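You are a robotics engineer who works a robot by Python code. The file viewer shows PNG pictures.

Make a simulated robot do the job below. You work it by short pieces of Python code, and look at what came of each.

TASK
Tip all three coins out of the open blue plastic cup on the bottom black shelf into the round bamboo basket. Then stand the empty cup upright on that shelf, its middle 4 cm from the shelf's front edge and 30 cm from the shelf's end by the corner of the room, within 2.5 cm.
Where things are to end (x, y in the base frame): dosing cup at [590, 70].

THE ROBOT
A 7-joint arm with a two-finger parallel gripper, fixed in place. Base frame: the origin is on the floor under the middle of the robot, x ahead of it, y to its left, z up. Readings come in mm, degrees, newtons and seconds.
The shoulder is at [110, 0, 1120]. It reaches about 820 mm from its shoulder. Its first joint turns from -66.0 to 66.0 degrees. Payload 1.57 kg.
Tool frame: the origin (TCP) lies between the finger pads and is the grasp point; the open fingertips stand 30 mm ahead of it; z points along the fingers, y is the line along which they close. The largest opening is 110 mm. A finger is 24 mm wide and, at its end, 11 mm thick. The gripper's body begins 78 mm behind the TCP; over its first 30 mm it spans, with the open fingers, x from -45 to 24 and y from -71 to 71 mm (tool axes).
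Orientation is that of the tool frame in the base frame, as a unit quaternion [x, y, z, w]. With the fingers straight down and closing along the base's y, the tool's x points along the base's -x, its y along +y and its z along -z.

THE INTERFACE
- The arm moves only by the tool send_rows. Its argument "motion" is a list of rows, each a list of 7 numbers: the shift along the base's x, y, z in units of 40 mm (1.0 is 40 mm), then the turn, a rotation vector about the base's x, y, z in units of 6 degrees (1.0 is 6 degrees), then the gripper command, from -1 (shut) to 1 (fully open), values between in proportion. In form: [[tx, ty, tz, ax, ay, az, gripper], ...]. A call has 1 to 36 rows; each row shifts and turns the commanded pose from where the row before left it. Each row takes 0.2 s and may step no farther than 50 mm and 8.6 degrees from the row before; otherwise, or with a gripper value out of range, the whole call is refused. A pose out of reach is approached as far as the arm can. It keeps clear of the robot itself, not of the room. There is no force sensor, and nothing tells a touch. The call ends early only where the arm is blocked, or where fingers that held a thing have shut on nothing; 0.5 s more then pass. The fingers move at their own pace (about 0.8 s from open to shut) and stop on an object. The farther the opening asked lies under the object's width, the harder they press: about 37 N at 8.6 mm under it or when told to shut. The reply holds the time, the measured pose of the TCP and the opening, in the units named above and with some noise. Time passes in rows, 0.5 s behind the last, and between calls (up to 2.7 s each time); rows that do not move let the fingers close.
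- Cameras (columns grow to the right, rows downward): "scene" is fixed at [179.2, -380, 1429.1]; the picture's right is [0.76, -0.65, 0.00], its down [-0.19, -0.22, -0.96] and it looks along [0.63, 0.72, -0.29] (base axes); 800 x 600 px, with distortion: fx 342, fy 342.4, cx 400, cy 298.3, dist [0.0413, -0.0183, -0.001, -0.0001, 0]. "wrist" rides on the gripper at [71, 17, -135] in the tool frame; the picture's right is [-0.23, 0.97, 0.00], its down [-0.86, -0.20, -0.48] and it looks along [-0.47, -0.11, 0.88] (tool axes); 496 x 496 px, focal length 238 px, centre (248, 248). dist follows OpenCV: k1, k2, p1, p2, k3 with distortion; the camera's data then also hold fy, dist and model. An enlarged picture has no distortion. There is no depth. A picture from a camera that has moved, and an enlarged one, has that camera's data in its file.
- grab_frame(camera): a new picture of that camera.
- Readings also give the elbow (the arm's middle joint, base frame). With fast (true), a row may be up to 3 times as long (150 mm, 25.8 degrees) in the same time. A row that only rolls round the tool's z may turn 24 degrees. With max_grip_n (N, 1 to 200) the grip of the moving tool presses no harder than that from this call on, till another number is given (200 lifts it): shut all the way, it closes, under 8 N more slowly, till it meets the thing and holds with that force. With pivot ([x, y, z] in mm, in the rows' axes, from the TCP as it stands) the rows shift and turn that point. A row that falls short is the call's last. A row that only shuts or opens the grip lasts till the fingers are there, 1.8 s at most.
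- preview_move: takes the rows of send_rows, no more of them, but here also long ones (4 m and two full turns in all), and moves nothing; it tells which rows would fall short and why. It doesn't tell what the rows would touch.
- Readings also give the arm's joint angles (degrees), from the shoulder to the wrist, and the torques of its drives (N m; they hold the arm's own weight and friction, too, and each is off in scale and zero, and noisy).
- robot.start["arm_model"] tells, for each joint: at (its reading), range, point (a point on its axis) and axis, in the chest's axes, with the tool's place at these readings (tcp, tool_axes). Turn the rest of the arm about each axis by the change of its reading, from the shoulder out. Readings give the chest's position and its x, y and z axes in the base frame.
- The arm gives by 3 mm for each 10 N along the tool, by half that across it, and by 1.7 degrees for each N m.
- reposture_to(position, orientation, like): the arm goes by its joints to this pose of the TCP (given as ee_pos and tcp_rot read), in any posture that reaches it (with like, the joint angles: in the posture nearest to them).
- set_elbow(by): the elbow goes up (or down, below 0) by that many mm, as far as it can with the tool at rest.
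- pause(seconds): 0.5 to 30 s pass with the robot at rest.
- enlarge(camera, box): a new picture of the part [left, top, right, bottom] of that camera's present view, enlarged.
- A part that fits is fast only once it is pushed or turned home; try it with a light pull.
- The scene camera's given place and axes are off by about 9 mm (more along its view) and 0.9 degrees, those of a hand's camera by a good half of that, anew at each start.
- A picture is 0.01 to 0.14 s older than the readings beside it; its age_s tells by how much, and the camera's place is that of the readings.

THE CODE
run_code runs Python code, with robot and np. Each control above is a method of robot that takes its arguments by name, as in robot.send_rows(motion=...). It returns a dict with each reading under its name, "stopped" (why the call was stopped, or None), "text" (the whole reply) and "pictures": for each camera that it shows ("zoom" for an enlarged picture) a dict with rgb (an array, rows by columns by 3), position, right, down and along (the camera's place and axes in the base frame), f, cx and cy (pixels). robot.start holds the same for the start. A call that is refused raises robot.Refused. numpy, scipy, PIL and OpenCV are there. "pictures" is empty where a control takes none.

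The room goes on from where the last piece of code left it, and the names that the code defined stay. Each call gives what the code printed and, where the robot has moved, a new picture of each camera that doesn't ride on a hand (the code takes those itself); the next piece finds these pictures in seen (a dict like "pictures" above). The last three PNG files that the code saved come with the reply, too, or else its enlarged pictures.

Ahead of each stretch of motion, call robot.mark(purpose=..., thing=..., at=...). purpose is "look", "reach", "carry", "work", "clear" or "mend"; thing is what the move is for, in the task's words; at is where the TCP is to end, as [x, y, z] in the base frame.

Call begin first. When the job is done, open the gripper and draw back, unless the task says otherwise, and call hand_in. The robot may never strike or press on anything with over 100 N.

Request:
begin()

```text
The code runs in /workdir/runs/start0.
t: 0.0
ee_pos: [336.6, 136.2, 1282.3]
tcp_rot: [0.0, 1.0, 0.002, 0.0]
opening: 110.1
joint angles: [-38.4, -0.6, 2.7, 82.1, 0.1, 98.5, 41.2]
joint torques: [0.25, -4.4, -0.03, -3.47, -0.46, 0.03, 0.0]
elbow: [128.7, 16.3, 1458.7]
chest position: [110.4, 0.6, 1120.6]
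chest axes: [[1.0, 0.0004, 0.0], [-0.0004, 1.0, 0.0], [0.0, 0.0, 1.0]]
at 0 s; pictures: scene
```

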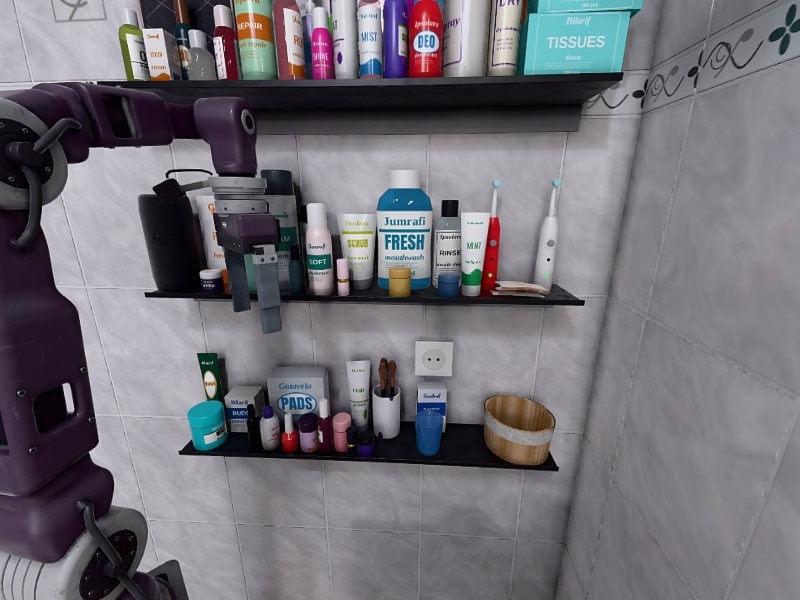

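```python
print(robot.start.keys())
for k,v in robot.start.items():
    if k!='pictures': print(k,v)
from PIL import Image
p=robot.start['pictures']['scene']
print({k:v for k,v in p.items() if k!='rgb'})
z=robot.enlarge(camera='scene',box=[370,340,590,500])
print({k:v for k,v in z['pictures']['zoom'].items() if k!='rgb'})
Image.fromarray(z['pictures']['zoom']['rgb']).save('z1.png')
w=robot.grab_frame(camera='wrist')
print({k:v for k,v in w['pictures']['wrist'].items() if k!='rgb'})
Image.fromarray(w['pictures']['wrist']['rgb']).save('w0.png')
```

```text
dict_keys(['stopped', 'text', 't', 'ee_pos', 'tcp_rot', 'opening', 'joint angles', 'joint torques', 'elbow', 'chest position', 'chest axes', 'pictures', 'arm_model'])
stopped None
text t: 0.0
ee_pos: [336.6, 136.2, 1282.3]
tcp_rot: [0.0, 1.0, 0.002, 0.0]
opening: 110.1
joint angles: [-38.4, -0.6, 2.7, 82.1, 0.1, 98.5, 41.2]
joint torques: [0.25, -4.4, -0.03, -3.47, -0.46, 0.03, 0.0]
elbow: [128.7, 16.3, 1458.7]
chest position: [110.4, 0.6, 1120.6]
chest axes: [[1.0, 0.0004, 0.0], [-0.0004, 1.0, 0.0], [0.0, 0.0, 1.0]]
t 0.0
ee_pos [336.6, 136.2, 1282.3]
tcp_rot [0.0, 1.0, 0.002, 0.0]
opening 110.1
joint angles [-38.4, -0.6, 2.7, 82.1, 0.1, 98.5, 41.2]
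joint torques [0.25, -4.4, -0.03, -3.47, -0.46, 0.03, 0.0]
elbow [128.7, 16.3, 1458.7]
chest position [110.4, 0.6, 1120.6]
chest axes [[1.0, 0.0004, 0.0], [-0.0004, 1.0, 0.0], [0.0, 0.0, 1.0]]
arm_model {'at': [-38.4, -0.59, 2.73, 82.08, 0.09, 98.49, 41.16], 'range': [[-64.0, 64.0], [-84.0, 118.0], [-147.0, 147.0], [2.0, 147.0], [-164.0, 164.0], [-115.0, 115.0], [-172.0, 172.0]], 'point': [[0.0, 0.0, -114.0], [0.0, 0.0, 0.0], [-0.8, -0.6, 100.9], [17.6, 15.6, 336.7], [72.6, 63.7, 374.8], [226.5, 136.5, 399.3], [226.5, 136.6, 335.3]], 'axis': [[0.0, 0.0, -1.0], [-0.6211, 0.7837, 0.0], [-0.0081, -0.0064, 0.9999], [-0.6578, 0.7532, -0.0005], [0.7449, 0.6506, 0.1481], [-0.6579, 0.7531, 0.001], [-0.0004, 0.001, -1.0]], 'slides': [False, False, False, False, False, False, False], 'tcp': [226.4, 136.7, 162.3], 'tool_axes': [[-1.0, 0.0003, 0.0004], [0.0003, 1.0, 0.001], [-0.0004, 0.001, -1.0]]}
{'position': array([ 179.2, -380. , 1429.1]), 'right': array([ 0.7566, -0.6538,  0.    ]), 'down': array([-0.1894, -0.2192, -0.9571]), 'along': array([ 0.6258,  0.7242, -0.2897]), 'f': 342.0, 'cx': 400.0, 'cy': 298.3, 'fy': 342.4, 'dist': array([ 0.0413, -0.0183, -0.001 , -0.0001,  0.    ]), 'model': 'radial', 'age_s': 0.023}
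{'position': array([ 179.2, -380. , 1429.1]), 'right': array([ 0.7566, -0.6538,  0.    ]), 'down': array([-0.1894, -0.2192, -0.9571]), 'along': array([ 0.6258,  0.7242, -0.2897]), 'f': 1255.4, 'cx': 109.8, 'cy': -141.1, 'age_s': 0.023}
{'position': array([ 265.3,  152. , 1416.9]), 'right': array([2.279e-01, 9.737e-01, 7.000e-04]), 'down': array([ 0.8554, -0.2006,  0.4775]), 'along': array([ 0.4651, -0.1082, -0.8787]), 'f': 238.5, 'cx': 248.0, 'cy': 248.0, 'age_s': 0.04}
at 0 s; pictures: z1.png, w0.png
```

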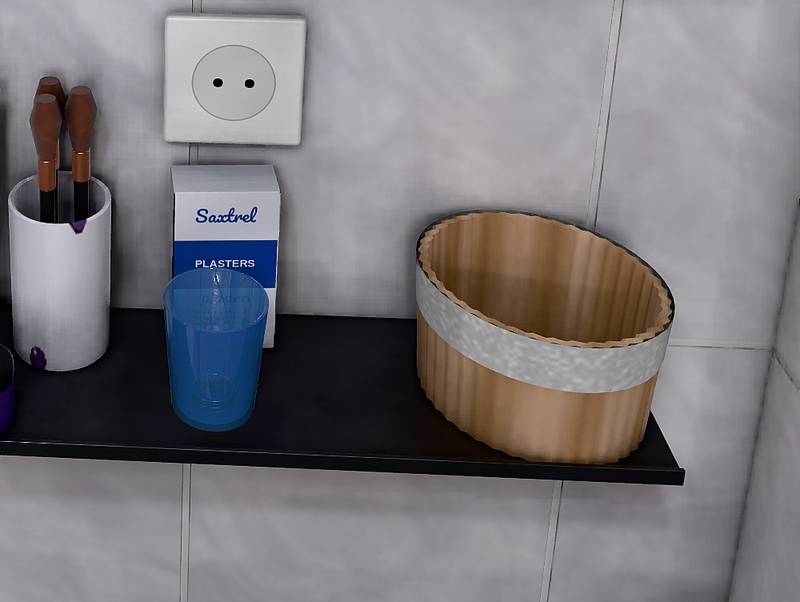

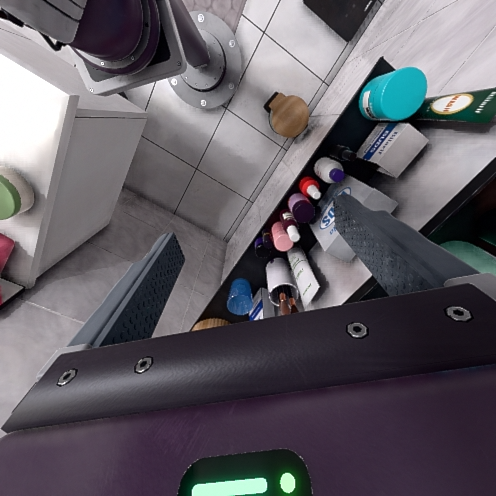

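```python
def save(p,name): Image.fromarray(p['rgb']).save(name)
def zoom(cam,box,name):
    z=robot.enlarge(camera=cam,box=box)['pictures']['zoom']; save(z,name); print(name,z['rgb'].shape,{k:v for k,v in z.items() if k!='rgb'}); return z
z1=z['pictures']['zoom']; w0=w['pictures']['wrist']
z2=zoom('wrist',[180,220,330,370],'z2.png')
z3=zoom('scene',[390,390,490,465],'z3.png')
z4=zoom('wrist',[290,40,460,210],'z4.png')
```

```text
z2.png (496, 496, 3) {'position': array([ 265.3,  152. , 1416.9]), 'right': array([2.279e-01, 9.737e-01, 7.000e-04]), 'down': array([ 0.8554, -0.2006,  0.4775]), 'along': array([ 0.4651, -0.1082, -0.8787]), 'f': 788.7, 'cx': 224.9, 'cy': 92.6, 'age_s': 0.04}
z3.png (602, 800, 3) {'position': array([ 179.2, -380. , 1429.1]), 'right': array([ 0.7566, -0.6538,  0.    ]), 'down': array([-0.1894, -0.2192, -0.9571]), 'along': array([ 0.6258,  0.7242, -0.2897]), 'f': 2748.5, 'cx': 79.9, 'cy': -730.2, 'age_s': 0.023}
z4.png (496, 496, 3) {'position': array([ 265.3,  152. , 1416.9]), 'right': array([2.279e-01, 9.737e-01, 7.000e-04]), 'down': array([ 0.8554, -0.2006,  0.4775]), 'along': array([ 0.4651, -0.1082, -0.8787]), 'f': 695.9, 'cx': -122.5, 'cy': 606.9, 'age_s': 0.04}
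at 0 s; pictures: z2.png, z3.png, z4.png
```

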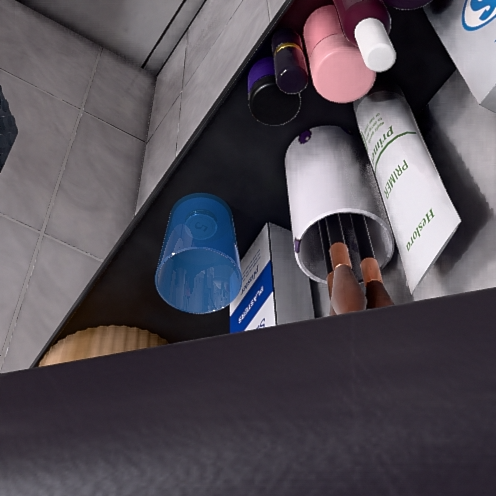

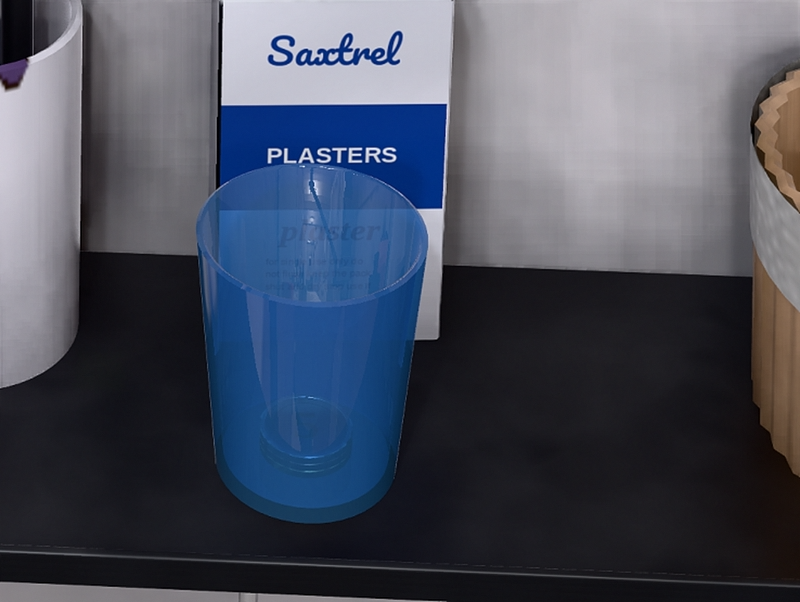

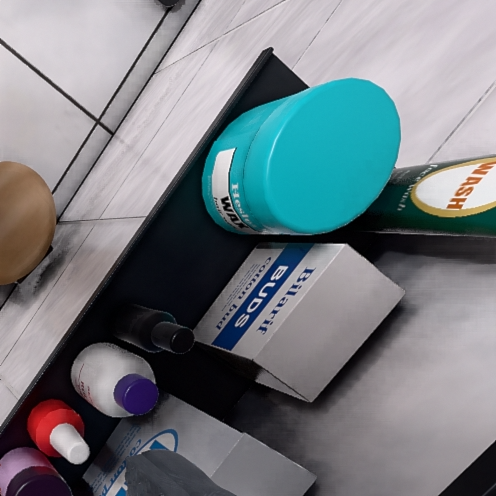

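```python
import cv2
def ray(p,u,v):
    if 'dist' in p:
        K=np.array([[p['f'],0,p['cx']],[0,p['fy'],p['cy']],[0,0,1]])
        x,y=cv2.undistortPoints(np.array([[[u,v]]],float),K,np.array(p['dist']))[0,0]
    else: x=(u-p['cx'])/p['f']; y=(v-p['cy'])/p['f']
    d=x*p['right']+y*p['down']+p['along']; return np.array(p['position']),d/np.linalg.norm(d)
def tri(*rs):
    A=np.zeros((3,3));b=np.zeros(3)
    for o,d in rs:
        M=np.eye(3)-np.outer(d,d);A+=M;b+=M@o
    x=np.linalg.solve(A,b); return x.round(1),[round(float(np.linalg.norm(np.cross(x-o,d))),1) for o,d in rs]
def onz(r,z): o,d=r; return (o+d*(z-o[2])/d[2]).round(1)
def proj(p,X):
    X=np.atleast_2d(X)-p['position']; x=X@p['right']/(X@p['along']); y=X@p['down']/(X@p['along'])
    if 'dist' in p:
        k1,k2,p1,p2,k3=p['dist']; r2=x*x+y*y; s=1+k1*r2+k2*r2**2
        x,y=x*s+2*p1*x*y+p2*(r2+2*x*x), y*s+p1*(r2+2*y*y)+2*p2*x*y
    return np.c_[x*p['f']+p['cx'],y*p.get('fy',p['f'])+p['cy']]
s0=robot.start['pictures']['scene']
print('cup rim',tri(ray(z3,312,235),ray(z2,199,281)))
print('coin top',tri(ray(z3,306,427),ray(z2,200,226)))
z5=zoom('scene',[160,380,280,470],'z5.png')
z6=zoom('scene',[270,350,430,470],'z6.png')
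z7=zoom('scene',[460,380,580,480],'z7.png')
```

```text
cup rim (array([633.5,  46.6, 981.9]), [6.4, 6.4])
coin top (array([632.3,  46. , 921.6]), [5.6, 5.6])
z5.png (602, 800, 3) {'position': array([ 179.2, -380. , 1429.1]), 'right': array([ 0.7566, -0.6538,  0.    ]), 'down': array([-0.1894, -0.2192, -0.9571]), 'along': array([ 0.6258,  0.7242, -0.2897]), 'f': 2306.9, 'cx': 1596.0, 'cy': -542.7, 'age_s': 0.023}
z6.png (602, 800, 3) {'position': array([ 179.2, -380. , 1429.1]), 'right': array([ 0.7566, -0.6538,  0.    ]), 'down': array([-0.1894, -0.2192, -0.9571]), 'along': array([ 0.6258,  0.7242, -0.2897]), 'f': 1718.6, 'cx': 649.4, 'cy': -256.1, 'age_s': 0.023}
z7.png (602, 800, 3) {'position': array([ 179.2, -380. , 1429.1]), 'right': array([ 0.7566, -0.6538,  0.    ]), 'down': array([-0.1894, -0.2192, -0.9571]), 'along': array([ 0.6258,  0.7242, -0.2897]), 'f': 2078.6, 'cx': -321.7, 'cy': -491.5, 'age_s': 0.023}
at 0 s; pictures: z5.png, z6.png, z7.png
```

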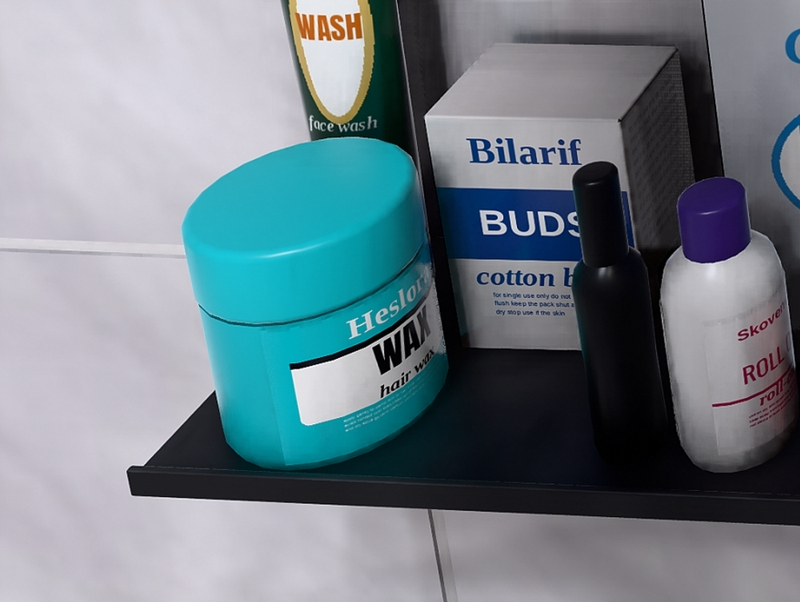

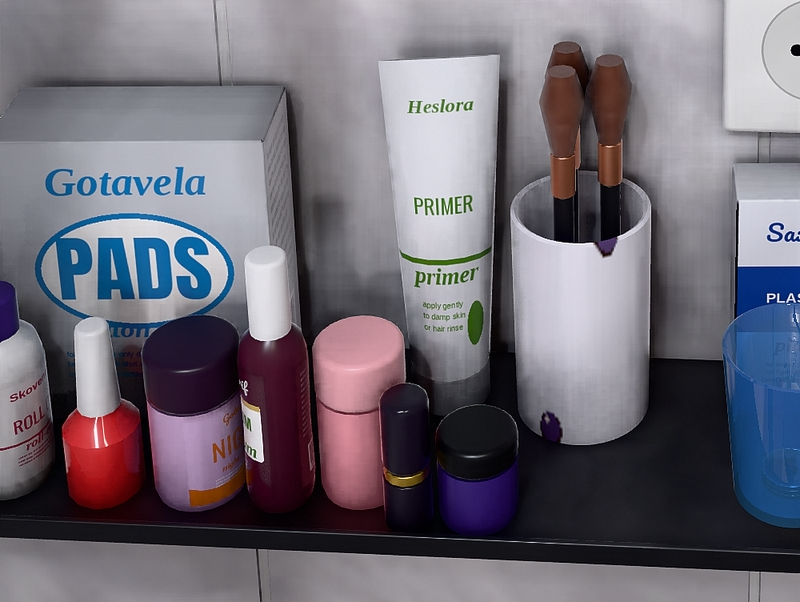

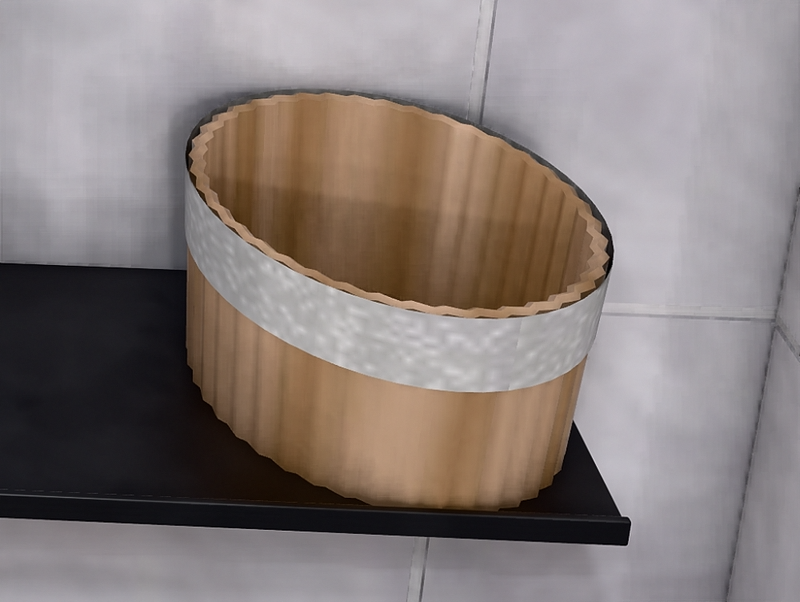

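```python
z8=zoom('scene',[190,230,330,345],'z8.png')
z9=zoom('scene',[400,230,660,425],'z9.png')
z10=zoom('wrist',[100,150,400,350],'z10.png')
from scipy.spatial.transform import Rotation as Rot
R0=Rot.from_quat(robot.start['tcp_rot']).as_matrix(); P0=np.array(robot.start['ee_pos'])
for sy in (1,-1):
  for sx in (1,-1):
    for yy in (55,66):
        X=P0+R0@np.array([12*sx,yy*sy,30]); print(sx,sy*yy,X.round(),proj(z8,X).round(),proj(z10,X).round())
```

```text
z8.png (602, 800, 3) {'position': array([ 179.2, -380. , 1429.1]), 'right': array([ 0.7566, -0.6538,  0.    ]), 'down': array([-0.1894, -0.2192, -0.9571]), 'along': array([ 0.6258,  0.7242, -0.2897]), 'f': 1796.6, 'cx': 1127.7, 'cy': 357.0, 'age_s': 0.023}
z9.png (602, 800, 3) {'position': array([ 179.2, -380. , 1429.1]), 'right': array([ 0.7566, -0.6538,  0.    ]), 'down': array([-0.1894, -0.2192, -0.9571]), 'along': array([ 0.6258,  0.7242, -0.2897]), 'f': 1060.2, 'cx': 3.7, 'cy': 210.9, 'age_s': 0.023}
z10.png (496, 496, 3) {'position': array([ 265.3,  152. , 1416.9]), 'right': array([2.279e-01, 9.737e-01, 7.000e-04]), 'down': array([ 0.8554, -0.2006,  0.4775]), 'along': array([ 0.4651, -0.1082, -0.8787]), 'f': 394.4, 'cx': 244.7, 'cy': 244.7, 'age_s': 0.04}
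1 55 [ 325.  191. 1253.] [[276. 409.]] [[366. 161.]]
1 66 [ 325.  202. 1253.] [[265. 401.]] [[392. 155.]]
-1 55 [ 349.  191. 1253.] [[356. 394.]] [[371. 211.]]
-1 66 [ 349.  202. 1253.] [[344. 386.]] [[395. 206.]]
1 -55 [ 325.   81. 1252.] [[405. 511.]] [[123. 214.]]
1 -66 [ 325.   70. 1252.] [[420. 523.]] [[101. 219.]]
-1 -55 [ 349.   81. 1252.] [[494. 489.]] [[142. 259.]]
-1 -66 [ 349.   70. 1252.] [[510. 501.]] [[120. 263.]]
at 0 s; pictures: z8.png, z9.png, z10.png
```

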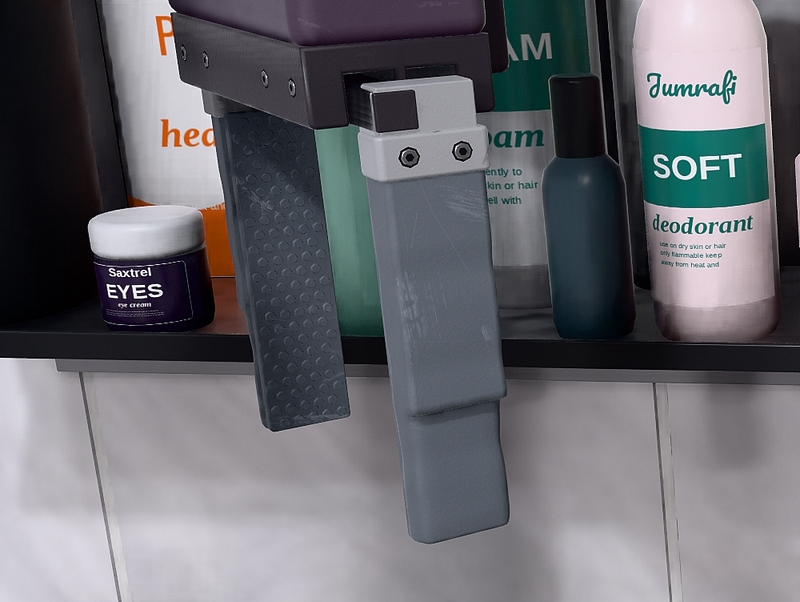

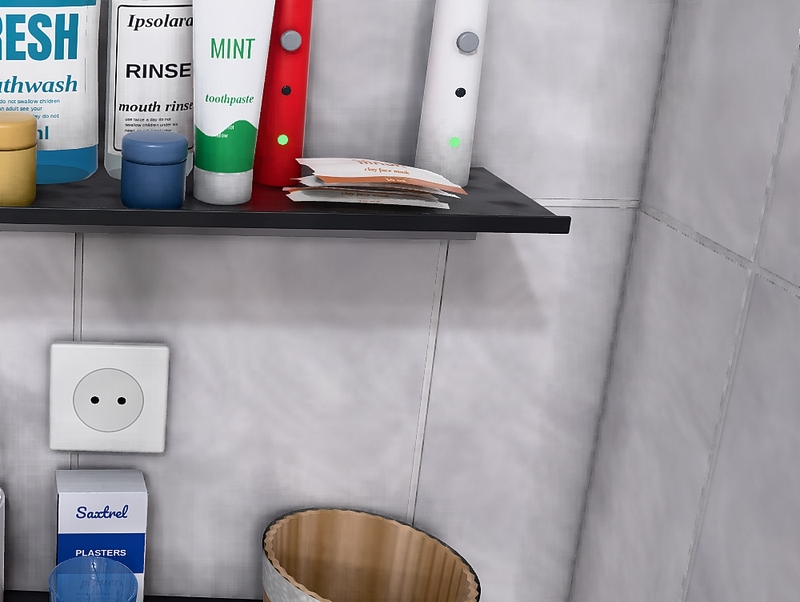

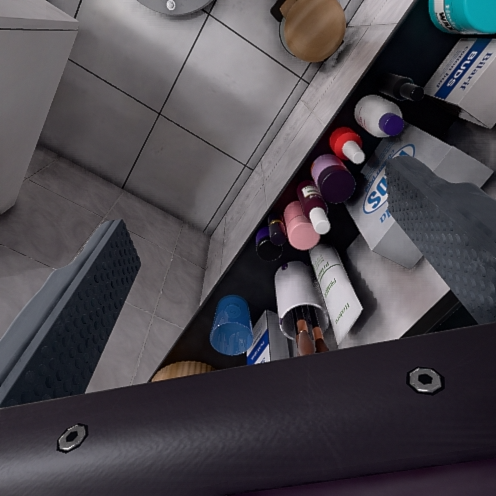

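```python
z11=zoom('wrist',[310,170,410,270],'z11.png')
z12=zoom('wrist',[120,210,220,310],'z12.png')
for sy in (1,-1):
  for sx in (1,-1):
    for yy in (55,66):
        X=P0+R0@np.array([12*sx,yy*sy,30]); print(sx,sy*yy,X.round(),proj(z11,X).round(),proj(z12,X).round())
z13=zoom('wrist',[130,0,330,200],'z13.png')
```

```text
z11.png (496, 496, 3) {'position': array([ 265.3,  152. , 1416.9]), 'right': array([2.279e-01, 9.737e-01, 7.000e-04]), 'down': array([ 0.8554, -0.2006,  0.4775]), 'along': array([ 0.4651, -0.1082, -0.8787]), 'f': 1183.1, 'cx': -307.5, 'cy': 386.9, 'age_s': 0.04}
z12.png (496, 496, 3) {'position': array([ 265.3,  152. , 1416.9]), 'right': array([2.279e-01, 9.737e-01, 7.000e-04]), 'down': array([ 0.8554, -0.2006,  0.4775]), 'along': array([ 0.4651, -0.1082, -0.8787]), 'f': 1183.1, 'cx': 634.9, 'cy': 188.5, 'age_s': 0.04}
1 55 [ 325.  191. 1253.] [[ 57. 135.]] [[999. -63.]]
1 66 [ 325.  202. 1253.] [[136. 118.]] [[1078.  -80.]]
-1 55 [ 349.  191. 1253.] [[ 70. 287.]] [[1013.   88.]]
-1 66 [ 349.  202. 1253.] [[144. 272.]] [[1087.   73.]]
1 -55 [ 325.   81. 1252.] [[-672.  296.]] [[271.  98.]]
1 -66 [ 325.   70. 1252.] [[-739.  311.]] [[203. 113.]]
-1 -55 [ 349.   81. 1252.] [[-617.  429.]] [[326. 230.]]
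-1 -66 [ 349.   70. 1252.] [[-680.  442.]] [[262. 243.]]
z13.png (496, 496, 3) {'position': array([ 265.3,  152. , 1416.9]), 'right': array([2.279e-01, 9.737e-01, 7.000e-04]), 'down': array([ 0.8554, -0.2006,  0.4775]), 'along': array([ 0.4651, -0.1082, -0.8787]), 'f': 591.6, 'cx': 292.6, 'cy': 615.0, 'age_s': 0.04}
at 0 s; pictures: z11.png, z12.png, z13.png
```

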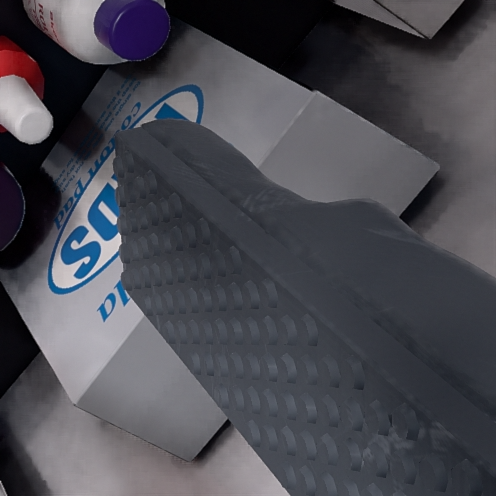

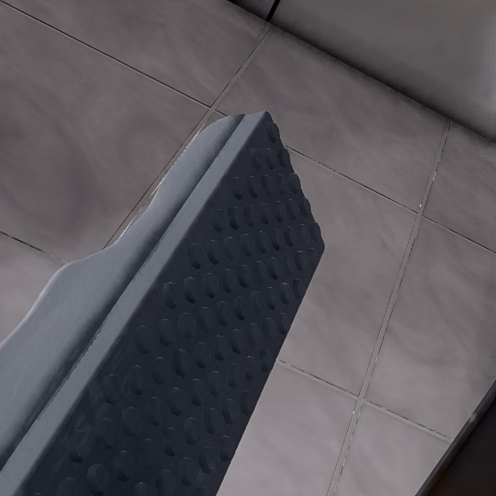

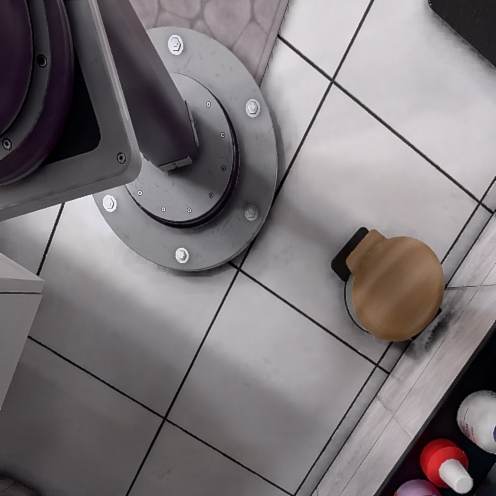

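```python
from scipy.optimize import least_squares
def corr(p,c):
    # c: 3 shift (cam axes) + 3 rotvec deg (cam axes)
    M=np.c_[p['right'],p['down'],p['along']]
    M2=M@Rot.from_rotvec(np.radians(c[3:6])).as_matrix()
    q=dict(p); q['position']=p['position']+M@c[:3]; q['right'],q['down'],q['along']=M2.T; return q
def isscene(p): return abs(p['position'][1]+380)<0.01 and abs(p['position'][0]-179.2)<0.01
C=np.zeros(12)
def cc(p,c=None):
    c=C if c is None else c
    return corr(p,c[:6] if isscene(p) else c[6:12])
T=lambda x,y,z:P0+R0@np.array([x,y,z])
known=[(z8,(272,432),T(12,55.7,30)),(z8,(351,419),T(-12,55.7,30)),(z8,(420,545),T(12,-66,30)),(z8,(509,523),T(-12,-66,30)),
 (z11,(117,134),T(12,55.7,30)),(z11,(123,288),T(-12,55.7,30)),(z12,(267,110),T(12,-55.7,30)),(z12,(325,249),T(-12,-55.7,30))]
L={'cuprim':[(z3,(312,235)),(z2,(199,281))],'coin':[(z3,(306,427)),(z2,(200,226))],
'shelfL':[(z5,(128,470)),(z4,(270,47))],
'b1':[(z5,(425,116)),(z4,(346,244))],'b2':[(z5,(620,121)),(z4,(254,358))],'b3':[(z5,(676,46)),(z4,(311,402))],'b4':[(z5,(497,44)),(z4,(405,291))],
'black':[(z5,(596,172)),(z4,(181,340))],'roll':[(z5,(713,192)),(z4,(141,397))],'nail':[(z6,(92,325)),(z4,(78,453))],
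'spot':[(z6,(551,427)),(z2,(305,136))],'chip':[(z6,(606,245)),(z2,(297,245))],'jar':[(z6,(477,427)),(z2,(274,103))],
'pink':[(z6,(359,339)),(z2,(343,74))],'wcap':[(z6,(266,256)),(z2,(380,57))],'pr1':[(z6,(378,61)),(z2,(461,222))],'pr2':[(z6,(500,55)),(z2,(413,294))],
'pl1':[(z1,(173,193)),(z2,(268,223))],'pad2':[(z6,(264,141)),(z11,(75,404))],'pad3':[(z6,(285,86)),(z11,(191,460))]}
def fit(known,L,sig=0.5):
    names=list(L); X0=np.array([tri(*[ray(p,*uv) for p,uv in L[n]])[0] for n in names])
    pri=np.array([6,6,12,.6,.6,.6,3.5,3.5,8,.35,.35,.35])
    def res(v):
        c=v[:12]; X=v[12:].reshape(-1,3); r=[c/pri]
        for p,uv,Xk in known:
            q=cc(p,c); d=np.linalg.norm(Xk-q['position'])
            r.append((proj(q,Xk)[0]-uv)/p['f']*d/0.8)
        for n,x in zip(names,X):
            for p,uv in L[n]:
                q=cc(p,c); d=np.linalg.norm(x-q['position'])
                r.append((proj(q,x)[0]-uv)/p['f']*500/0.8)
        return np.concatenate(r)
    s=least_squares(res,np.r_[np.zeros(12),X0.ravel()])
    cov=np.linalg.inv(s.jac.T@s.jac); sd=np.sqrt(np.diag(cov))
    print('cam',s.x[:12].round(2),'\nsd',sd[:12].round(2),'cost',s.cost,len(s.fun)-len(s.x))
    for i,n in enumerate(names): print(n,s.x[12+3*i:15+3*i].round(1),sd[12+3*i:15+3*i].round(1),tri(*[ray(cc(p,s.x[:12]),*uv) for p,uv in L[n]])[1])
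    return s.x[:12]
C=fit(known,L)
```

```text
cam [-8.12  7.27 24.35  0.91 -0.06  1.24 -3.18 -2.26  8.73 -0.08 -0.1  -0.44] 
sd [2.08 2.92 5.93 0.31 0.28 0.27 1.04 0.94 1.02 0.28 0.3  0.21] cost 923.5930738599538 36
cuprim [ 613.2   49.6 1003.5] [4.7 1.9 5. ] [5.0, 5.0]
coin [610.3  49.2 948.3] [5.  2.1 6. ] [4.6, 4.6]
shelfL [230.8 364.1 949.4] [1.8 3.7 5.3] [0.8, 0.8]
b1 [ 323.5  366.3 1027.4] [1.6 3.7 4.4] [0.1, 0.1]
b2 [ 368.8  325.8 1024.7] [1.9 3.1 4.4] [0.2, 0.2]
b3 [ 397.9  355.  1027.3] [2.3 3.7 4.7] [0.2, 0.2]
b4 [ 352.2  396.7 1027.6] [1.9 4.4 4.8] [1.1, 1.1]
black [ 349.1  285.1 1034.7] [1.6 2.4 3.9] [0.3, 0.3]
roll [ 375.9  267.2 1024.8] [1.8 2.3 4. ] [0.1, 0.1]
nail [ 402.5  233.8 1014.3] [2.  2.  4.1] [0.5, 0.5]
spot [555.4 136.9 944.7] [4.2 2.  5.8] [2.9, 2.9]
chip [ 576.   120.9 1031.5] [4.  1.6 4.4] [3.7, 3.7]
jar [508.2 122.9 976.3] [3.3 1.7 4.9] [2.0, 2.0]
pink [ 483.   166.8 1004.6] [2.9 1.7 4.4] [1.1, 1.1]
wcap [ 455.6  184.8 1045.6] [2.4 1.6 3.7] [1.1, 1.1]
pr1 [ 525.5  206.5 1098.6] [3.1 1.7 3.3] [2.2, 2.2]
pr2 [ 567.5  178.5 1097.7] [3.6 1.6 3.4] [2.6, 2.6]
pl1 [ 593.1  101.5 1017.1] [4.3 1.7 4.7] [27.1, 27.1]
pad2 [ 480.   227.1 1068.9] [2.7 1.9 3.6] [0.9, 0.9]
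pad3 [ 510.2  263.5 1069.4] [3.2 2.4 3.9] [0.8, 0.8]
at 0 s; pictures: none, as the robot has not moved
```

```python
L.pop('pl1'); C=fit(known,L)
```

```text
cam [-3.73 -1.43 -0.69  0.49  0.44  0.21 -4.24 -1.47 10.37  0.15  0.22  0.08] 
sd [2.15 3.09 6.22 0.31 0.28 0.27 1.02 0.93 1.02 0.28 0.29 0.21] cost 9.199271531619406 35
cuprim [629.3  46.3 987.3] [5.  2.  5.3] [0.5, 0.5]
coin [628.1  45.9 928.1] [5.3 2.2 6.4] [0.0, 0.0]
shelfL [230.2 381.3 922. ] [2.  4.2 5.9] [0.7, 0.7]
b1 [ 328.   380.1 1008.3] [1.8 4.  4.9] [0.5, 0.5]
b2 [ 374.9  336.1 1007.5] [2.  3.4 4.8] [0.0, 0.0]
b3 [ 405.6  366.6 1010.1] [2.5 4.  5.1] [0.4, 0.4]
b4 [ 358.4  412.3 1008.3] [2.1 4.9 5.4] [0.6, 0.6]
black [ 353.8  293.  1018.9] [1.7 2.6 4.2] [0.1, 0.1]
roll [ 381.7  274.1 1008.8] [2.  2.5 4.4] [0.2, 0.2]
nail [409.2 239.1 998.2] [2.2 2.2 4.5] [0.1, 0.1]
spot [570.1 137.9 924.3] [4.5 2.1 6.3] [0.1, 0.1]
chip [ 589.1  120.4 1017.5] [4.2 1.7 4.7] [0.4, 0.4]
jar [519.8 123.4 958.3] [3.5 1.8 5.3] [0.7, 0.7]
pink [492.9 168.9 988.7] [3.1 1.8 4.7] [0.8, 0.8]
wcap [ 463.4  187.3 1032.7] [2.5 1.6 3.9] [0.3, 0.3]
pr1 [ 534.5  208.4 1089.3] [3.3 1.7 3.5] [0.4, 0.4]
pr2 [ 578.1  179.4 1088.1] [3.8 1.6 3.6] [0.0, 0.0]
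pad2 [ 488.4  230.5 1057.6] [2.8 2.  3.8] [0.2, 0.2]
pad3 [ 520.   268.  1058.1] [3.4 2.5 4.2] [0.4, 0.4]
at 0 s; pictures: none, as the robot has not moved
```

```python
def circ(P):
    P=np.array(P)[:,:2]; A=np.c_[2*P,np.ones(len(P))]; s=np.linalg.lstsq(A,(P**2).sum(1),rcond=None)[0]; r=np.sqrt(s[2]+s[0]**2+s[1]**2)
    return s[:2].round(1),round(r,1),(np.linalg.norm(P-s[:2],axis=1)-r).round(1)
def Z(p,u,v,z): return onz(ray(cc(p),u,v),z)
print('cup rim',circ([Z(z3,u,v,987.3) for u,v in [(196,230),(429,240),(310,164),(315,307),(230,285),(400,286)]]))
for zz in (914,917,920,923):
    print(zz,'cup base',circ([Z(z3,u,v,zz) for u,v in [(217,468),(240,503),(305,523),(365,511),(394,478)]]))
for zz in (919,922):
    A=Z(z5,128,470,zz);B=Z(z7,631,522,zz);print(zz,A,B,np.linalg.norm(A-B),np.degrees(np.arctan2(*(B-A)[[1,0]])),Z(z3,400,563,zz))
zs=918
print('back edge',Z(z3,90,252,zs),Z(z3,745,277,zs),'side',Z(z7,574,421,zs))
print('basket base',circ([Z(z7,u,v,zs) for u,v in [(188,367),(215,417),(283,470),(345,497),(537,494),(561,470)]]))
for zz in (985,990,995,1000,1005):
    print(zz,'basket rim',circ([Z(z7,u,v,zz) for u,v in [(185,160),(310,89),(470,122),(614,255),(500,318),(300,272),(215,215)]]))
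print('plasters base FR',Z(z3,439,339,zs))
```

```text
cup rim (array([628.9,  46.8]), np.float64(30.3), array([-0.3,  0.2, -0. , -0.3,  0.5, -0.2]))
914 cup base (array([631.2,  49.1]), np.float64(24.3), array([-0.2,  0.5, -0.3, -0. ,  0.1]))
917 cup base (array([628.6,  46.7]), np.float64(24.2), array([-0.3,  0.5, -0.3, -0. ,  0.1]))
920 cup base (array([625.9,  44.2]), np.float64(24.0), array([-0.2,  0.4, -0.3, -0.1,  0.1]))
923 cup base (array([623.3,  41.7]), np.float64(23.8), array([-0.3,  0.5, -0.3, -0. ,  0.1]))
919 [229.6 386.6 919. ] [ 780.9 -162.3  919. ] 777.9607316568106 -44.87501394954203 [617.8   2.6 919. ]
922 [229.3 382.1 922. ] [ 777.4 -163.6  922. ] 773.4352590876628 -44.87428263836724 [6.152e+02 4.000e-01 9.220e+02]
back edge [643.5 150.4 918. ] [780.3  14.  918. ] side [ 813.9 -126.9  918. ]
basket base (array([784.1, -68.3]), np.float64(67.7), array([ 0. ,  0.2, -0.3, -0.1,  0.7, -0.6]))
985 basket rim (array([794.1, -61.8]), np.float64(68.5), array([ 4.4,  0.9, -4.9,  4.2,  0.2, -5. , -0.5]))
990 basket rim (array([787.2, -65.4]), np.float64(67.7), array([ 4.4,  0.9, -4.8,  4.2,  0.1, -4.9, -0.5]))
995 basket rim (array([780.3, -69. ]), np.float64(67.0), array([ 4.3,  0.9, -4.8,  4.1,  0.2, -4.9, -0.5]))
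1000 basket rim (array([773.3, -72.5]), np.float64(66.2), array([ 4.3,  0.9, -4.7,  4.1,  0.2, -4.8, -0.5]))
1005 basket rim (array([766.4, -76.1]), np.float64(65.4), array([ 4.2,  0.9, -4.6,  4. ,  0.2, -4.8, -0.4]))
plasters base FR [691.7  54.9 918. ]
at 0 s; pictures: none, as the robot has not moved
```

```python
am=robot.start['arm_model']; chest=np.array(robot.start['chest position'])
U=np.array([1,-1,0])/2**.5; N=np.array([1,1,0])/2**.5; UP=np.array([0,0,1.])
def S(u,n,z): return u*U+n*N+z*UP
def toS(X): X=np.asarray(X,float); return np.array([X@U,X@N,X[2]]).round(1)
def onn(p,u,v,n): o,d=ray(cc(p),u,v); return toS(o+d*(n-o@N)/(d@N))
print('mid shelf',onn(z9,570,218,434),onn(z9,569,233,434),'rail',onn(z9,475,240,550),'corner',onn(z9,641,205,562),'socket',onn(z9,168,345,552),onn(z9,165,452,552))
print('plasters top',onn(z1,173,193,528),onn(z1,280,193,528))
c,r,e=circ([Z(z6,u,v,1019) for u,v in [(510,210),(651,207),(580,244),(545,178),(630,182)]]);print('brush cup',toS([*c,1019]),r,e)
def fk(q):
    R=np.eye(3);t=np.zeros(3);pts=[]
    for i in range(7):
        p=np.array(am['point'][i]);a=np.array(am['axis'][i]);a/=np.linalg.norm(a)
        pts.append(R@p+t+chest)
        Ri=Rot.from_rotvec(a*np.radians(q[i]-am['at'][i])).as_matrix()
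        t=R@(p-Ri@p)+t;R=R@Ri
    return R@np.array(am['tcp'])+t+chest,R@np.array(am['tool_axes']).T,np.array(pts)
rng=np.array(am['range'])
def ik(P,R,q0):
    def f(q):
        p,r,_=fk(q);return np.r_[p-P,5*np.degrees(Rot.from_matrix(r@R.T).as_rotvec()),0.02*(q-q0)]
    s=least_squares(f,np.clip(q0,rng[:,0]+.01,rng[:,1]-.01),bounds=(rng[:,0],rng[:,1]));return s.x,np.linalg.norm(s.fun[:6])
def ori(head,tilt,camup):
    h,t=np.radians([head,tilt]);zz=np.array([np.cos(h)*np.cos(t),np.sin(h)*np.cos(t),-np.sin(t)]);y=np.array([-np.sin(h),np.cos(h),0])*(-1 if camup else 1)
    return np.c_[np.cross(y,zz),y,zz]
from scipy.spatial.transform import Slerp
def track(Pa,Ra,Pb,Rb,q,n=10):
    sl=Slerp([0,1],Rot.from_matrix([Ra,Rb]));m=0
    for s in np.linspace(0,1,n+1)[1:]:
        q,e=ik(Pa+(Pb-Pa)*s,sl(s).as_matrix(),q);m=max(m,e)
    return q,m
q0=np.array(am['at'])
for tilt in (0,20,35):
    Rg=ori(45,tilt,False);Pg=S(412,466,960)
    q,e=track(P0,R0,Pg,Rg,q0);print(tilt,'camdown',q.round(),round(e,1),'elbow',fk(q)[2][3].round())
    q2,e=track(Pg,Rg,S(580,488,1070),Rg,q);print('   at basket',q2.round(),round(e,1),'elbow',fk(q2)[2][3].round())
```

```text
mid shelf [ 666.   434.  1262.6] [ 666.7  434.  1254. ] rail [ 662.   550.  1212.4] corner [ 771.3  562.  1235.1] socket [ 462.2  552.  1130.3] [ 463.6  552.  1046.3]
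plasters top [ 386.1  528.  1024.3] [ 450.1  528.  1026.7]
brush cup [ 317.3  528.  1019. ] 30.4 [ 0.9  0.9 -0.8 -0.6 -0.4]
0 camdown [  12.   72.  -17.   96.  121.   98. -162.] 0.1 elbow [ 430.  -76. 1198.]
   at basket [  19.   72.  -22.   49.  117.   84. -118.] 0.0 elbow [ 416. -117. 1201.]
20 camdown [  18.   58.   -5.  100.  107.   66. -157.] 0.0 elbow [ 396.  -92. 1275.]
   at basket [  19.   64.  -12.   46.   87.   69. -103.] 0.0 elbow [ 404. -109. 1247.]
35 camdown [  39.   57.   39.   99.   73.   19. -135.] 0.0 elbow [ 350. -168. 1288.]
   at basket [ 24.  61.  16.  41.  41.  58. -80.] 0.0 elbow [ 394. -116. 1261.]
at 0 s; pictures: none, as the robot has not moved
```

```python
cmd={'P':P0.copy(),'R':R0.copy(),'g':1.0}
G=lambda mm: mm/55-1
def rows_from(poses,P=None,R=None):
    P=cmd['P'] if P is None else P; R=cmd['R'] if R is None else R; out=[]
    for p,r,g in poses:
        out.append([*((p-P)/40),*(np.degrees(Rot.from_matrix(r@R.T).as_rotvec())/6),g]);P,R=p,r
    return [[float(x) for x in r] for r in out]
def go(poses,**kw):
    r=robot.send_rows(motion=rows_from(poses),**kw)
    cmd['P'],cmd['R'],cmd['g']=poses[-1]
    print(r['text']);print('shelf frame',toS(r['ee_pos']),'err',(np.array(r['ee_pos'])-cmd['P']).round(1),np.degrees((Rot.from_quat(r['tcp_rot'])*Rot.from_matrix(cmd['R']).inv()).as_rotvec()).round(1))
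    return r
def ease(n,a=0.25):
    t=np.linspace(0,1,n+1)[1:];v=1/(1-a)
    return np.where(t<a,v*t*t/(2*a),np.where(t>1-a,1-v*(1-t)**2/(2*a),v*(t-a/2)))
def line(P,R,g,n):
    sl=Slerp([0,1],Rot.from_matrix([cmd['R'],R]))
    return [(cmd['P']+(P-cmd['P'])*s,sl(min(s,1)).as_matrix(),cmd['g']+(g-cmd['g'])*s) for s in ease(n)]
Rg=ori(45,15,False); Pg=S(412,478,955)-12*Rg[:,2]; Ppre=Pg-80*Rg[:,2]
print(toS(Pg),toS(Ppre))
reach=line(Ppre,Rg,G(88),14)
print(robot.preview_move(motion=rows_from(reach))['text'])
RN=lambda a:Rot.from_rotvec(N*np.radians(a)).as_matrix()
lip=S(412+30,478,987)-Pg
seq=[(Ppre,Rg,.6),(Pg,Rg,.6),(S(560,497,1080)-lip,Rg,.6)]
for a,zl in((45,1055),(90,1028),(135,1015)):
    seq.append((S(572,497,zl)-RN(a)@lip,RN(a)@Rg,.6))
print(robot.preview_move(motion=rows_from(seq))['text'])
q=q0;Pa,Ra=P0,R0
for p,r,g in seq:
    q,e=track(Pa,Ra,p,r,q);Pa,Ra=p,r;print(toS(p),q.round(),round(e,1),'wrist',toS(fk(q)[2][5]))
```

```text
[412.  466.4 958.1] [412.  389.1 978.8]
every row is in reach
every row is in reach
[412.  389.1 978.8] [  18.   59.  -21.  108.  105.   88. -161.] 0.0 wrist [ 411.9  160.2 1040.2]
[412.  466.4 958.1] [  11.   63.  -17.  100.  114.   81. -157.] 0.0 wrist [ 411.9  237.5 1019.5]
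[ 530.   485.4 1051.1] [  14.   60.  -21.   68.  104.   75. -122.] 0.0 wrist [ 529.9  256.5 1112.5]
[ 530.4  485.4 1055.8] [ 19.  68. -17.  51.  99.  85. -70.] 0.0 wrist [ 573.7  256.5 1099.2]
[ 543.1  485.4 1058. ] [ 24.  79. -11.  32. 102.  90. -20.] 0.0 wrist [ 604.4  256.5 1058.1]
[ 572.8  485.4 1056.6] [ 27.  90.  -6.  15. 108.  87.  28.] 0.0 wrist [ 616.2  256.5 1013.3]
at 0 s; pictures: scene
```

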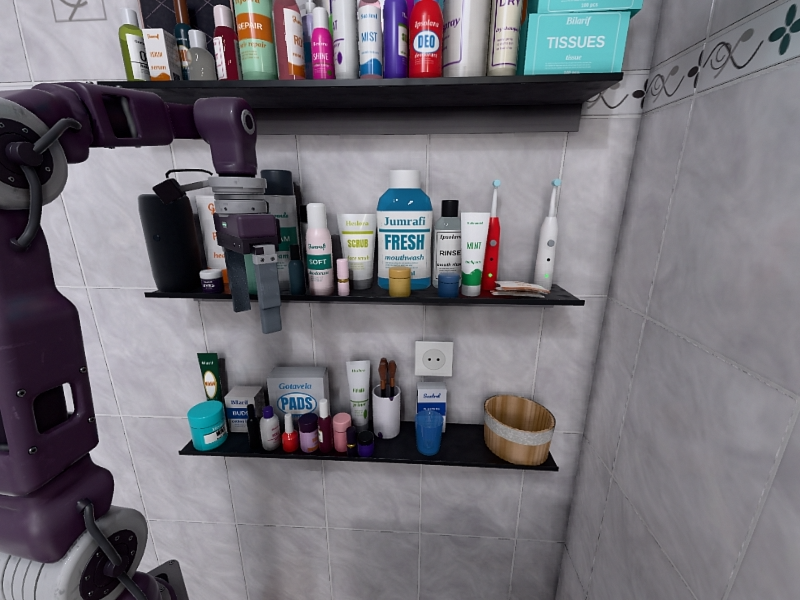

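```python
robot.mark(purpose='reach',thing='blue plastic cup',at=Pg.round(1).tolist())
r=go(reach)
r1=r
w1=robot.grab_frame(camera='wrist')['pictures']['wrist'];save(w1,'w1.png')
a1=zoom('wrist',[130,110,380,360],'a1.png')
a2=zoom('scene',[370,380,510,490],'a2.png')
print(proj(cc(a1),[S(412,478,987),S(412,478,917)]))
```

```text
t: 3.7
ee_pos: [566.8, -13.8, 978.9]
tcp_rot: [-0.305, 0.732, 0.232, 0.563]
opening: 87.6
joint angles: [12.1, 60.8, -29.4, 108.1, 109.0, 94.7, -158.7]
joint torques: [-0.15, -10.62, -1.03, -0.62, 0.32, 0.99, 0.05]
elbow: [409.0, -73.6, 1262.7]
joints allow a turn about the tool's z of: [330.0, -20.0]
chest position: [110.4, 0.6, 1120.6]
chest axes: [[1.0, 0.0, 0.0], [0.0, 1.0, 0.0], [0.0, 0.0, 1.0]]
shelf frame [410.5 391.  978.9] err [0.3 2.4 0.1] [-0.1 -0.2  0.1]
a1.png (496, 496, 3) {'position': array([ 448.8, -109.6,  944.6]), 'right': array([-0.6481,  0.7306,  0.2146]), 'down': array([-0.0339, -0.3092,  0.9504]), 'along': array([0.7608, 0.6087, 0.2252]), 'f': 473.2, 'cx': 234.1, 'cy': 273.8, 'age_s': 0.019}
a2.png (602, 800, 3) {'position': array([ 179.1, -380.1, 1429.1]), 'right': array([ 0.7564, -0.6541,  0.    ]), 'down': array([-0.1895, -0.2191, -0.9571]), 'along': array([ 0.6261,  0.7239, -0.2897]), 'f': 1895.8, 'cx': 179.7, 'cy': -450.1, 'age_s': 0.035}
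[[253.67809126 249.14665312]
 [222.12607271 101.61906689]]
at 4 s; pictures: scene, w1.png, a1.png, a2.png
```

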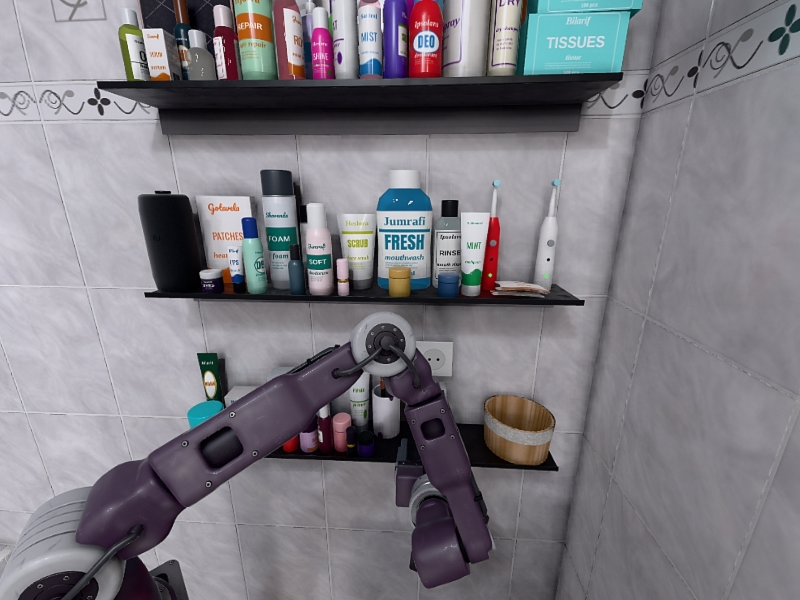

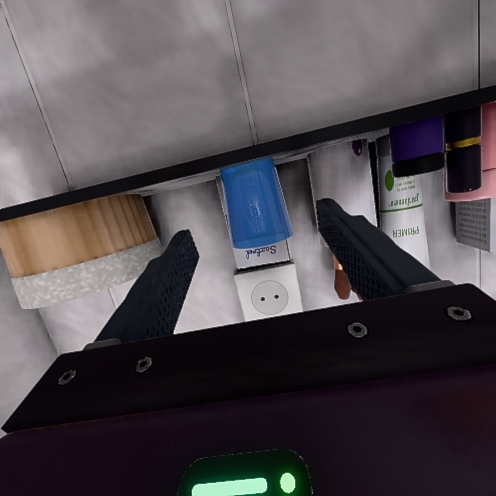

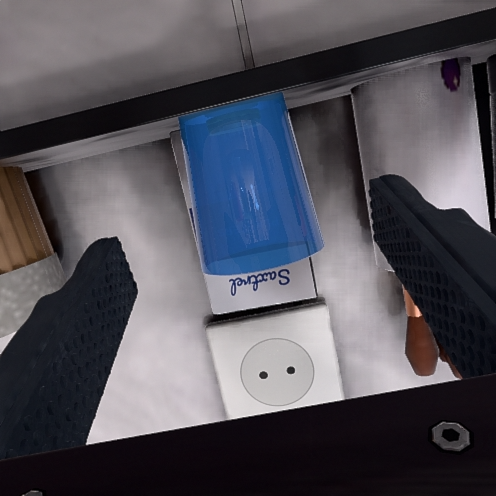

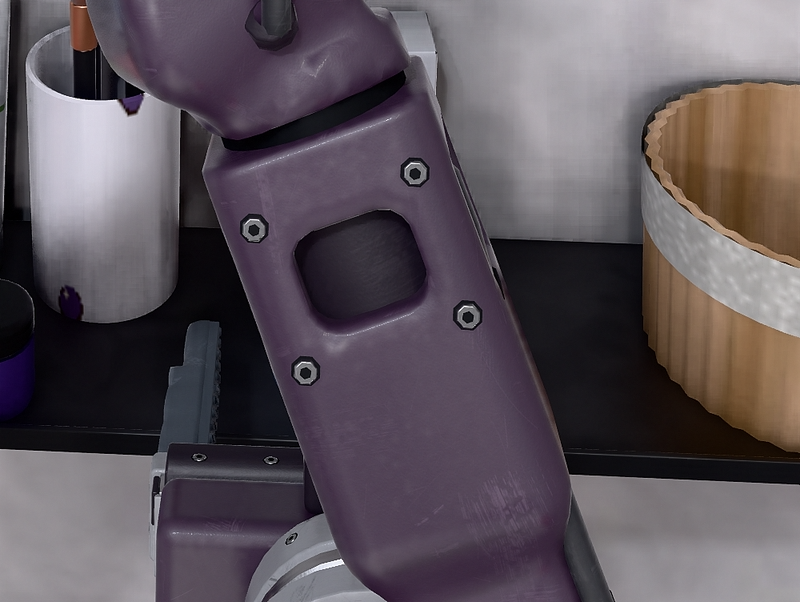

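```python
def isscene(p): return np.linalg.norm(p['position']-np.array([179.2,-380,1429.1]))<3
L['cuprim'].append((a1,(263.5,258)));L['spot'].append((a1,(451,73)))
L['h1']=[(z1,(217.5,82.5)),(a1,(291,370))];L['h2']=[(z1,(249,83.5)),(a1,(263,375))]
L['plL']=[(z1,(173,193)),(a1,(317,297))];L['plR']=[(z1,(280,193)),(a1,(213,314))]
C=fit(known,L)
for n in ('cuprim','coin','spot','chip','jar','plL','plR','h1','shelfL'): print(n,toS(tri(*[ray(cc(p),*uv) for p,uv in L[n]])[0]))
a3=zoom('wrist',[0,160,180,340],'a3.png')
```

```text
cam [-4.11 -1.07  3.74  0.44  0.31  0.36 -3.89 -0.97 10.79  0.35  0.1   0.09] 
sd [1.97 2.18 1.62 0.2  0.17 0.18 0.79 0.62 0.93 0.14 0.21 0.2 ] cost 11.035187456477285 43
cuprim [623.8  46.5 991.1] [1.1 1.2 0.6] [0.9, 0.6, 0.5]
coin [623.6  46.1 931.1] [1.9 1.6 2. ] [0.0, 0.0]
shelfL [229.6 379.1 925.5] [1.3 2.5 2.9] [0.7, 0.7]
b1 [ 327.   377.9 1010.9] [1.1 2.3 2.8] [0.5, 0.5]
b2 [ 373.4  334.2 1010. ] [1.2 1.9 2.5] [0.0, 0.0]
b3 [ 403.9  364.3 1012.6] [1.4 2.2 2.7] [0.5, 0.5]
b4 [ 357.1  409.7 1010.9] [1.3 2.8 3.1] [0.5, 0.5]
black [ 352.6  291.5 1021.2] [1.  1.5 2.2] [0.2, 0.2]
roll [ 380.1  272.8 1011.2] [1.1 1.5 2.1] [0.2, 0.2]
nail [ 407.4  238.  1000.6] [1.1 1.3 2. ] [0.1, 0.1]
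spot [566.8 137.7 926.1] [0.9 1.6 0.7] [0.5, 0.3, 0.4]
chip [ 585.6  120.  1019.5] [1.5 1.3 1.7] [0.4, 0.4]
jar [516.7 123.  961. ] [1.4 1.4 1.9] [0.7, 0.7]
pink [490.2 168.2 991.1] [1.3 1.3 1.8] [0.9, 0.9]
wcap [ 461.3  186.5 1034.6] [1.1 1.1 1.7] [0.3, 0.3]
pr1 [ 532.   207.4 1090.7] [1.4 1.2 1.7] [0.4, 0.4]
pr2 [ 575.1  178.6 1089.4] [1.5 1.2 1.6] [0.0, 0.0]
pad2 [ 486.2  229.4 1059.3] [1.3 1.2 1.8] [0.2, 0.2]
pad3 [ 517.4  266.5 1059.8] [1.5 1.4 2. ] [0.3, 0.3]
h1 [ 677.7   99.9 1086.9] [1.3 1.4 1.1] [0.3, 0.3]
h2 [ 691.3   86.1 1086.9] [1.4 1.4 1.1] [0.1, 0.1]
plL [ 638.5   95.6 1029.7] [1.3 1.6 0.8] [0.3, 0.3]
plR [ 686.3   54.  1029.2] [1.6 1.4 0.9] [0.3, 0.3]
cuprim [408.5 474.  990.7]
coin [408.3 473.5 931.1]
spot [303.5 498.1 926.4]
chip [ 329.   498.9 1019.4]
jar [278.6 452.5 961. ]
plL [ 383.7  519.  1029.7]
plR [ 446.9  523.4 1029.2]
h1 [ 408.8  549.9 1086.9]
shelfL [-105.9  430.2  925.9]
a3.png (496, 496, 3) {'position': array([ 448.8, -109.6,  944.6]), 'right': array([-0.6481,  0.7306,  0.2146]), 'down': array([-0.0339, -0.3092,  0.9504]), 'along': array([0.7608, 0.6087, 0.2252]), 'f': 657.3, 'cx': 683.4, 'cy': 242.5, 'age_s': 0.019}
at 4 s; pictures: a3.png
```

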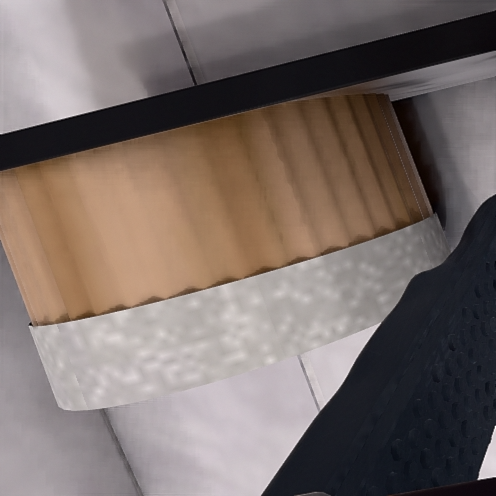

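```python
obs=[(z7,uv) for uv in [(185,160),(310,89),(470,122),(614,255),(500,318),(300,272),(215,215)]]+[(a3,uv) for uv in [(60,406),(105,408),(200,389),(300,355),(380,323)]]
th=np.linspace(0,2*np.pi,3000)
def rb(v):
    u,n,z,a,b=v;X=np.outer(u+a*np.cos(th),U)+np.outer(n+b*np.sin(th),N)+z*UP
    return [np.min(np.linalg.norm(np.cross(X-o,d),axis=1)) for o,d in [ray(cc(p),*uv) for p,uv in obs]]
s=least_squares(rb,[598,496,998,71,62],diff_step=1e-4);print('basket',s.x.round(1),s.fun.round(1))
for zz in (918,920,922):
    c,r_,e=circ([Z(z3,u,v,zz) for u,v in [(217,468),(240,503),(305,523),(365,511),(394,478)]]);print(zz,toS([*c,zz]),r_)
print('lip top from wrist',onn(a1,0,160,430),onn(a1,400,74,430))
for zz in (924,925.5):
    print(toS(Z(z5,128,470,zz)),toS(Z(z7,631,522,zz)),toS(Z(z3,400,563,zz)))
print('wall',toS(Z(z3,745,277,920.5)),'given target',toS([590,70,0]))
c,r_,e=circ([Z(z6,u,v,1021) for u,v in [(510,210),(651,207),(580,244),(545,178),(630,182)]]);print('brush cup',toS([*c,1021]),r_)
```

```text
basket [ 595.2  493.1 1001.4   69.4   64.1] [2.6 1.4 3.5 0.6 0.6 2.8 1.8 2.1 0.4 0.2 0.9 1.2]
918 [408.3 477.2 918. ] 24.0
920 [408.2 474.8 920. ] 23.9
922 [408.1 472.3 922. ] 23.9
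lip top from wrist [496.7 430.  924.5] [346.8 430.  927.7]
[-108.5  432.2  924. ] [659.7 432.3 924. ] [431.4 434.  924. ]
[-107.   430.4  925.5] [658.8 430.6 925.5] [431.3 432.3 925.5]
wall [537.1 558.2 920.5] given target [367.7 466.7   0. ]
brush cup [ 315.2  525.  1021. ] 30.1
at 4 s; pictures: none, as the robot has not moved
```

```python
cup0=S(408.4,474.3,920.5)
Pg=cup0+39*UP-14*Rg[:,2]
robot.mark(purpose='reach',thing='blue plastic cup',at=Pg.round(1).tolist())
poses=line(Pg,Rg,G(84),6)+[(Pg,Rg,-1)]
r=go(poses,max_grip_n=12)
w2=robot.grab_frame(camera='wrist')['pictures']['wrist'];save(w2,'w2.png')
print(proj(cc(w2),[cup0,cup0+70*UP]))
```

```text
t: 7.8
ee_pos: [613.7, 37.8, 963.0]
tcp_rot: [-0.303, 0.733, 0.231, 0.563]
opening: 55.8
joint angles: [5.4, 62.9, -25.0, 102.5, 117.0, 87.0, -154.9]
joint torques: [0.15, -10.81, -0.66, -1.27, 0.39, 1.05, 0.01]
elbow: [419.7, -41.7, 1250.8]
joints allow a turn about the tool's z of: [340.0, -40.0]
chest position: [110.4, 0.6, 1120.6]
chest axes: [[1.0, 0.0, 0.0], [0.0, 1.0, 0.0], [0.0, 0.0, 1.0]]
shelf frame [407.2 460.7 963. ] err [-0.9  0.8 -0.1] [-0.1 -0.1 -0.2]
[[239.42896794 183.53229956]
 [262.57741477 286.6637389 ]]
at 8 s; pictures: scene, w2.png
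```

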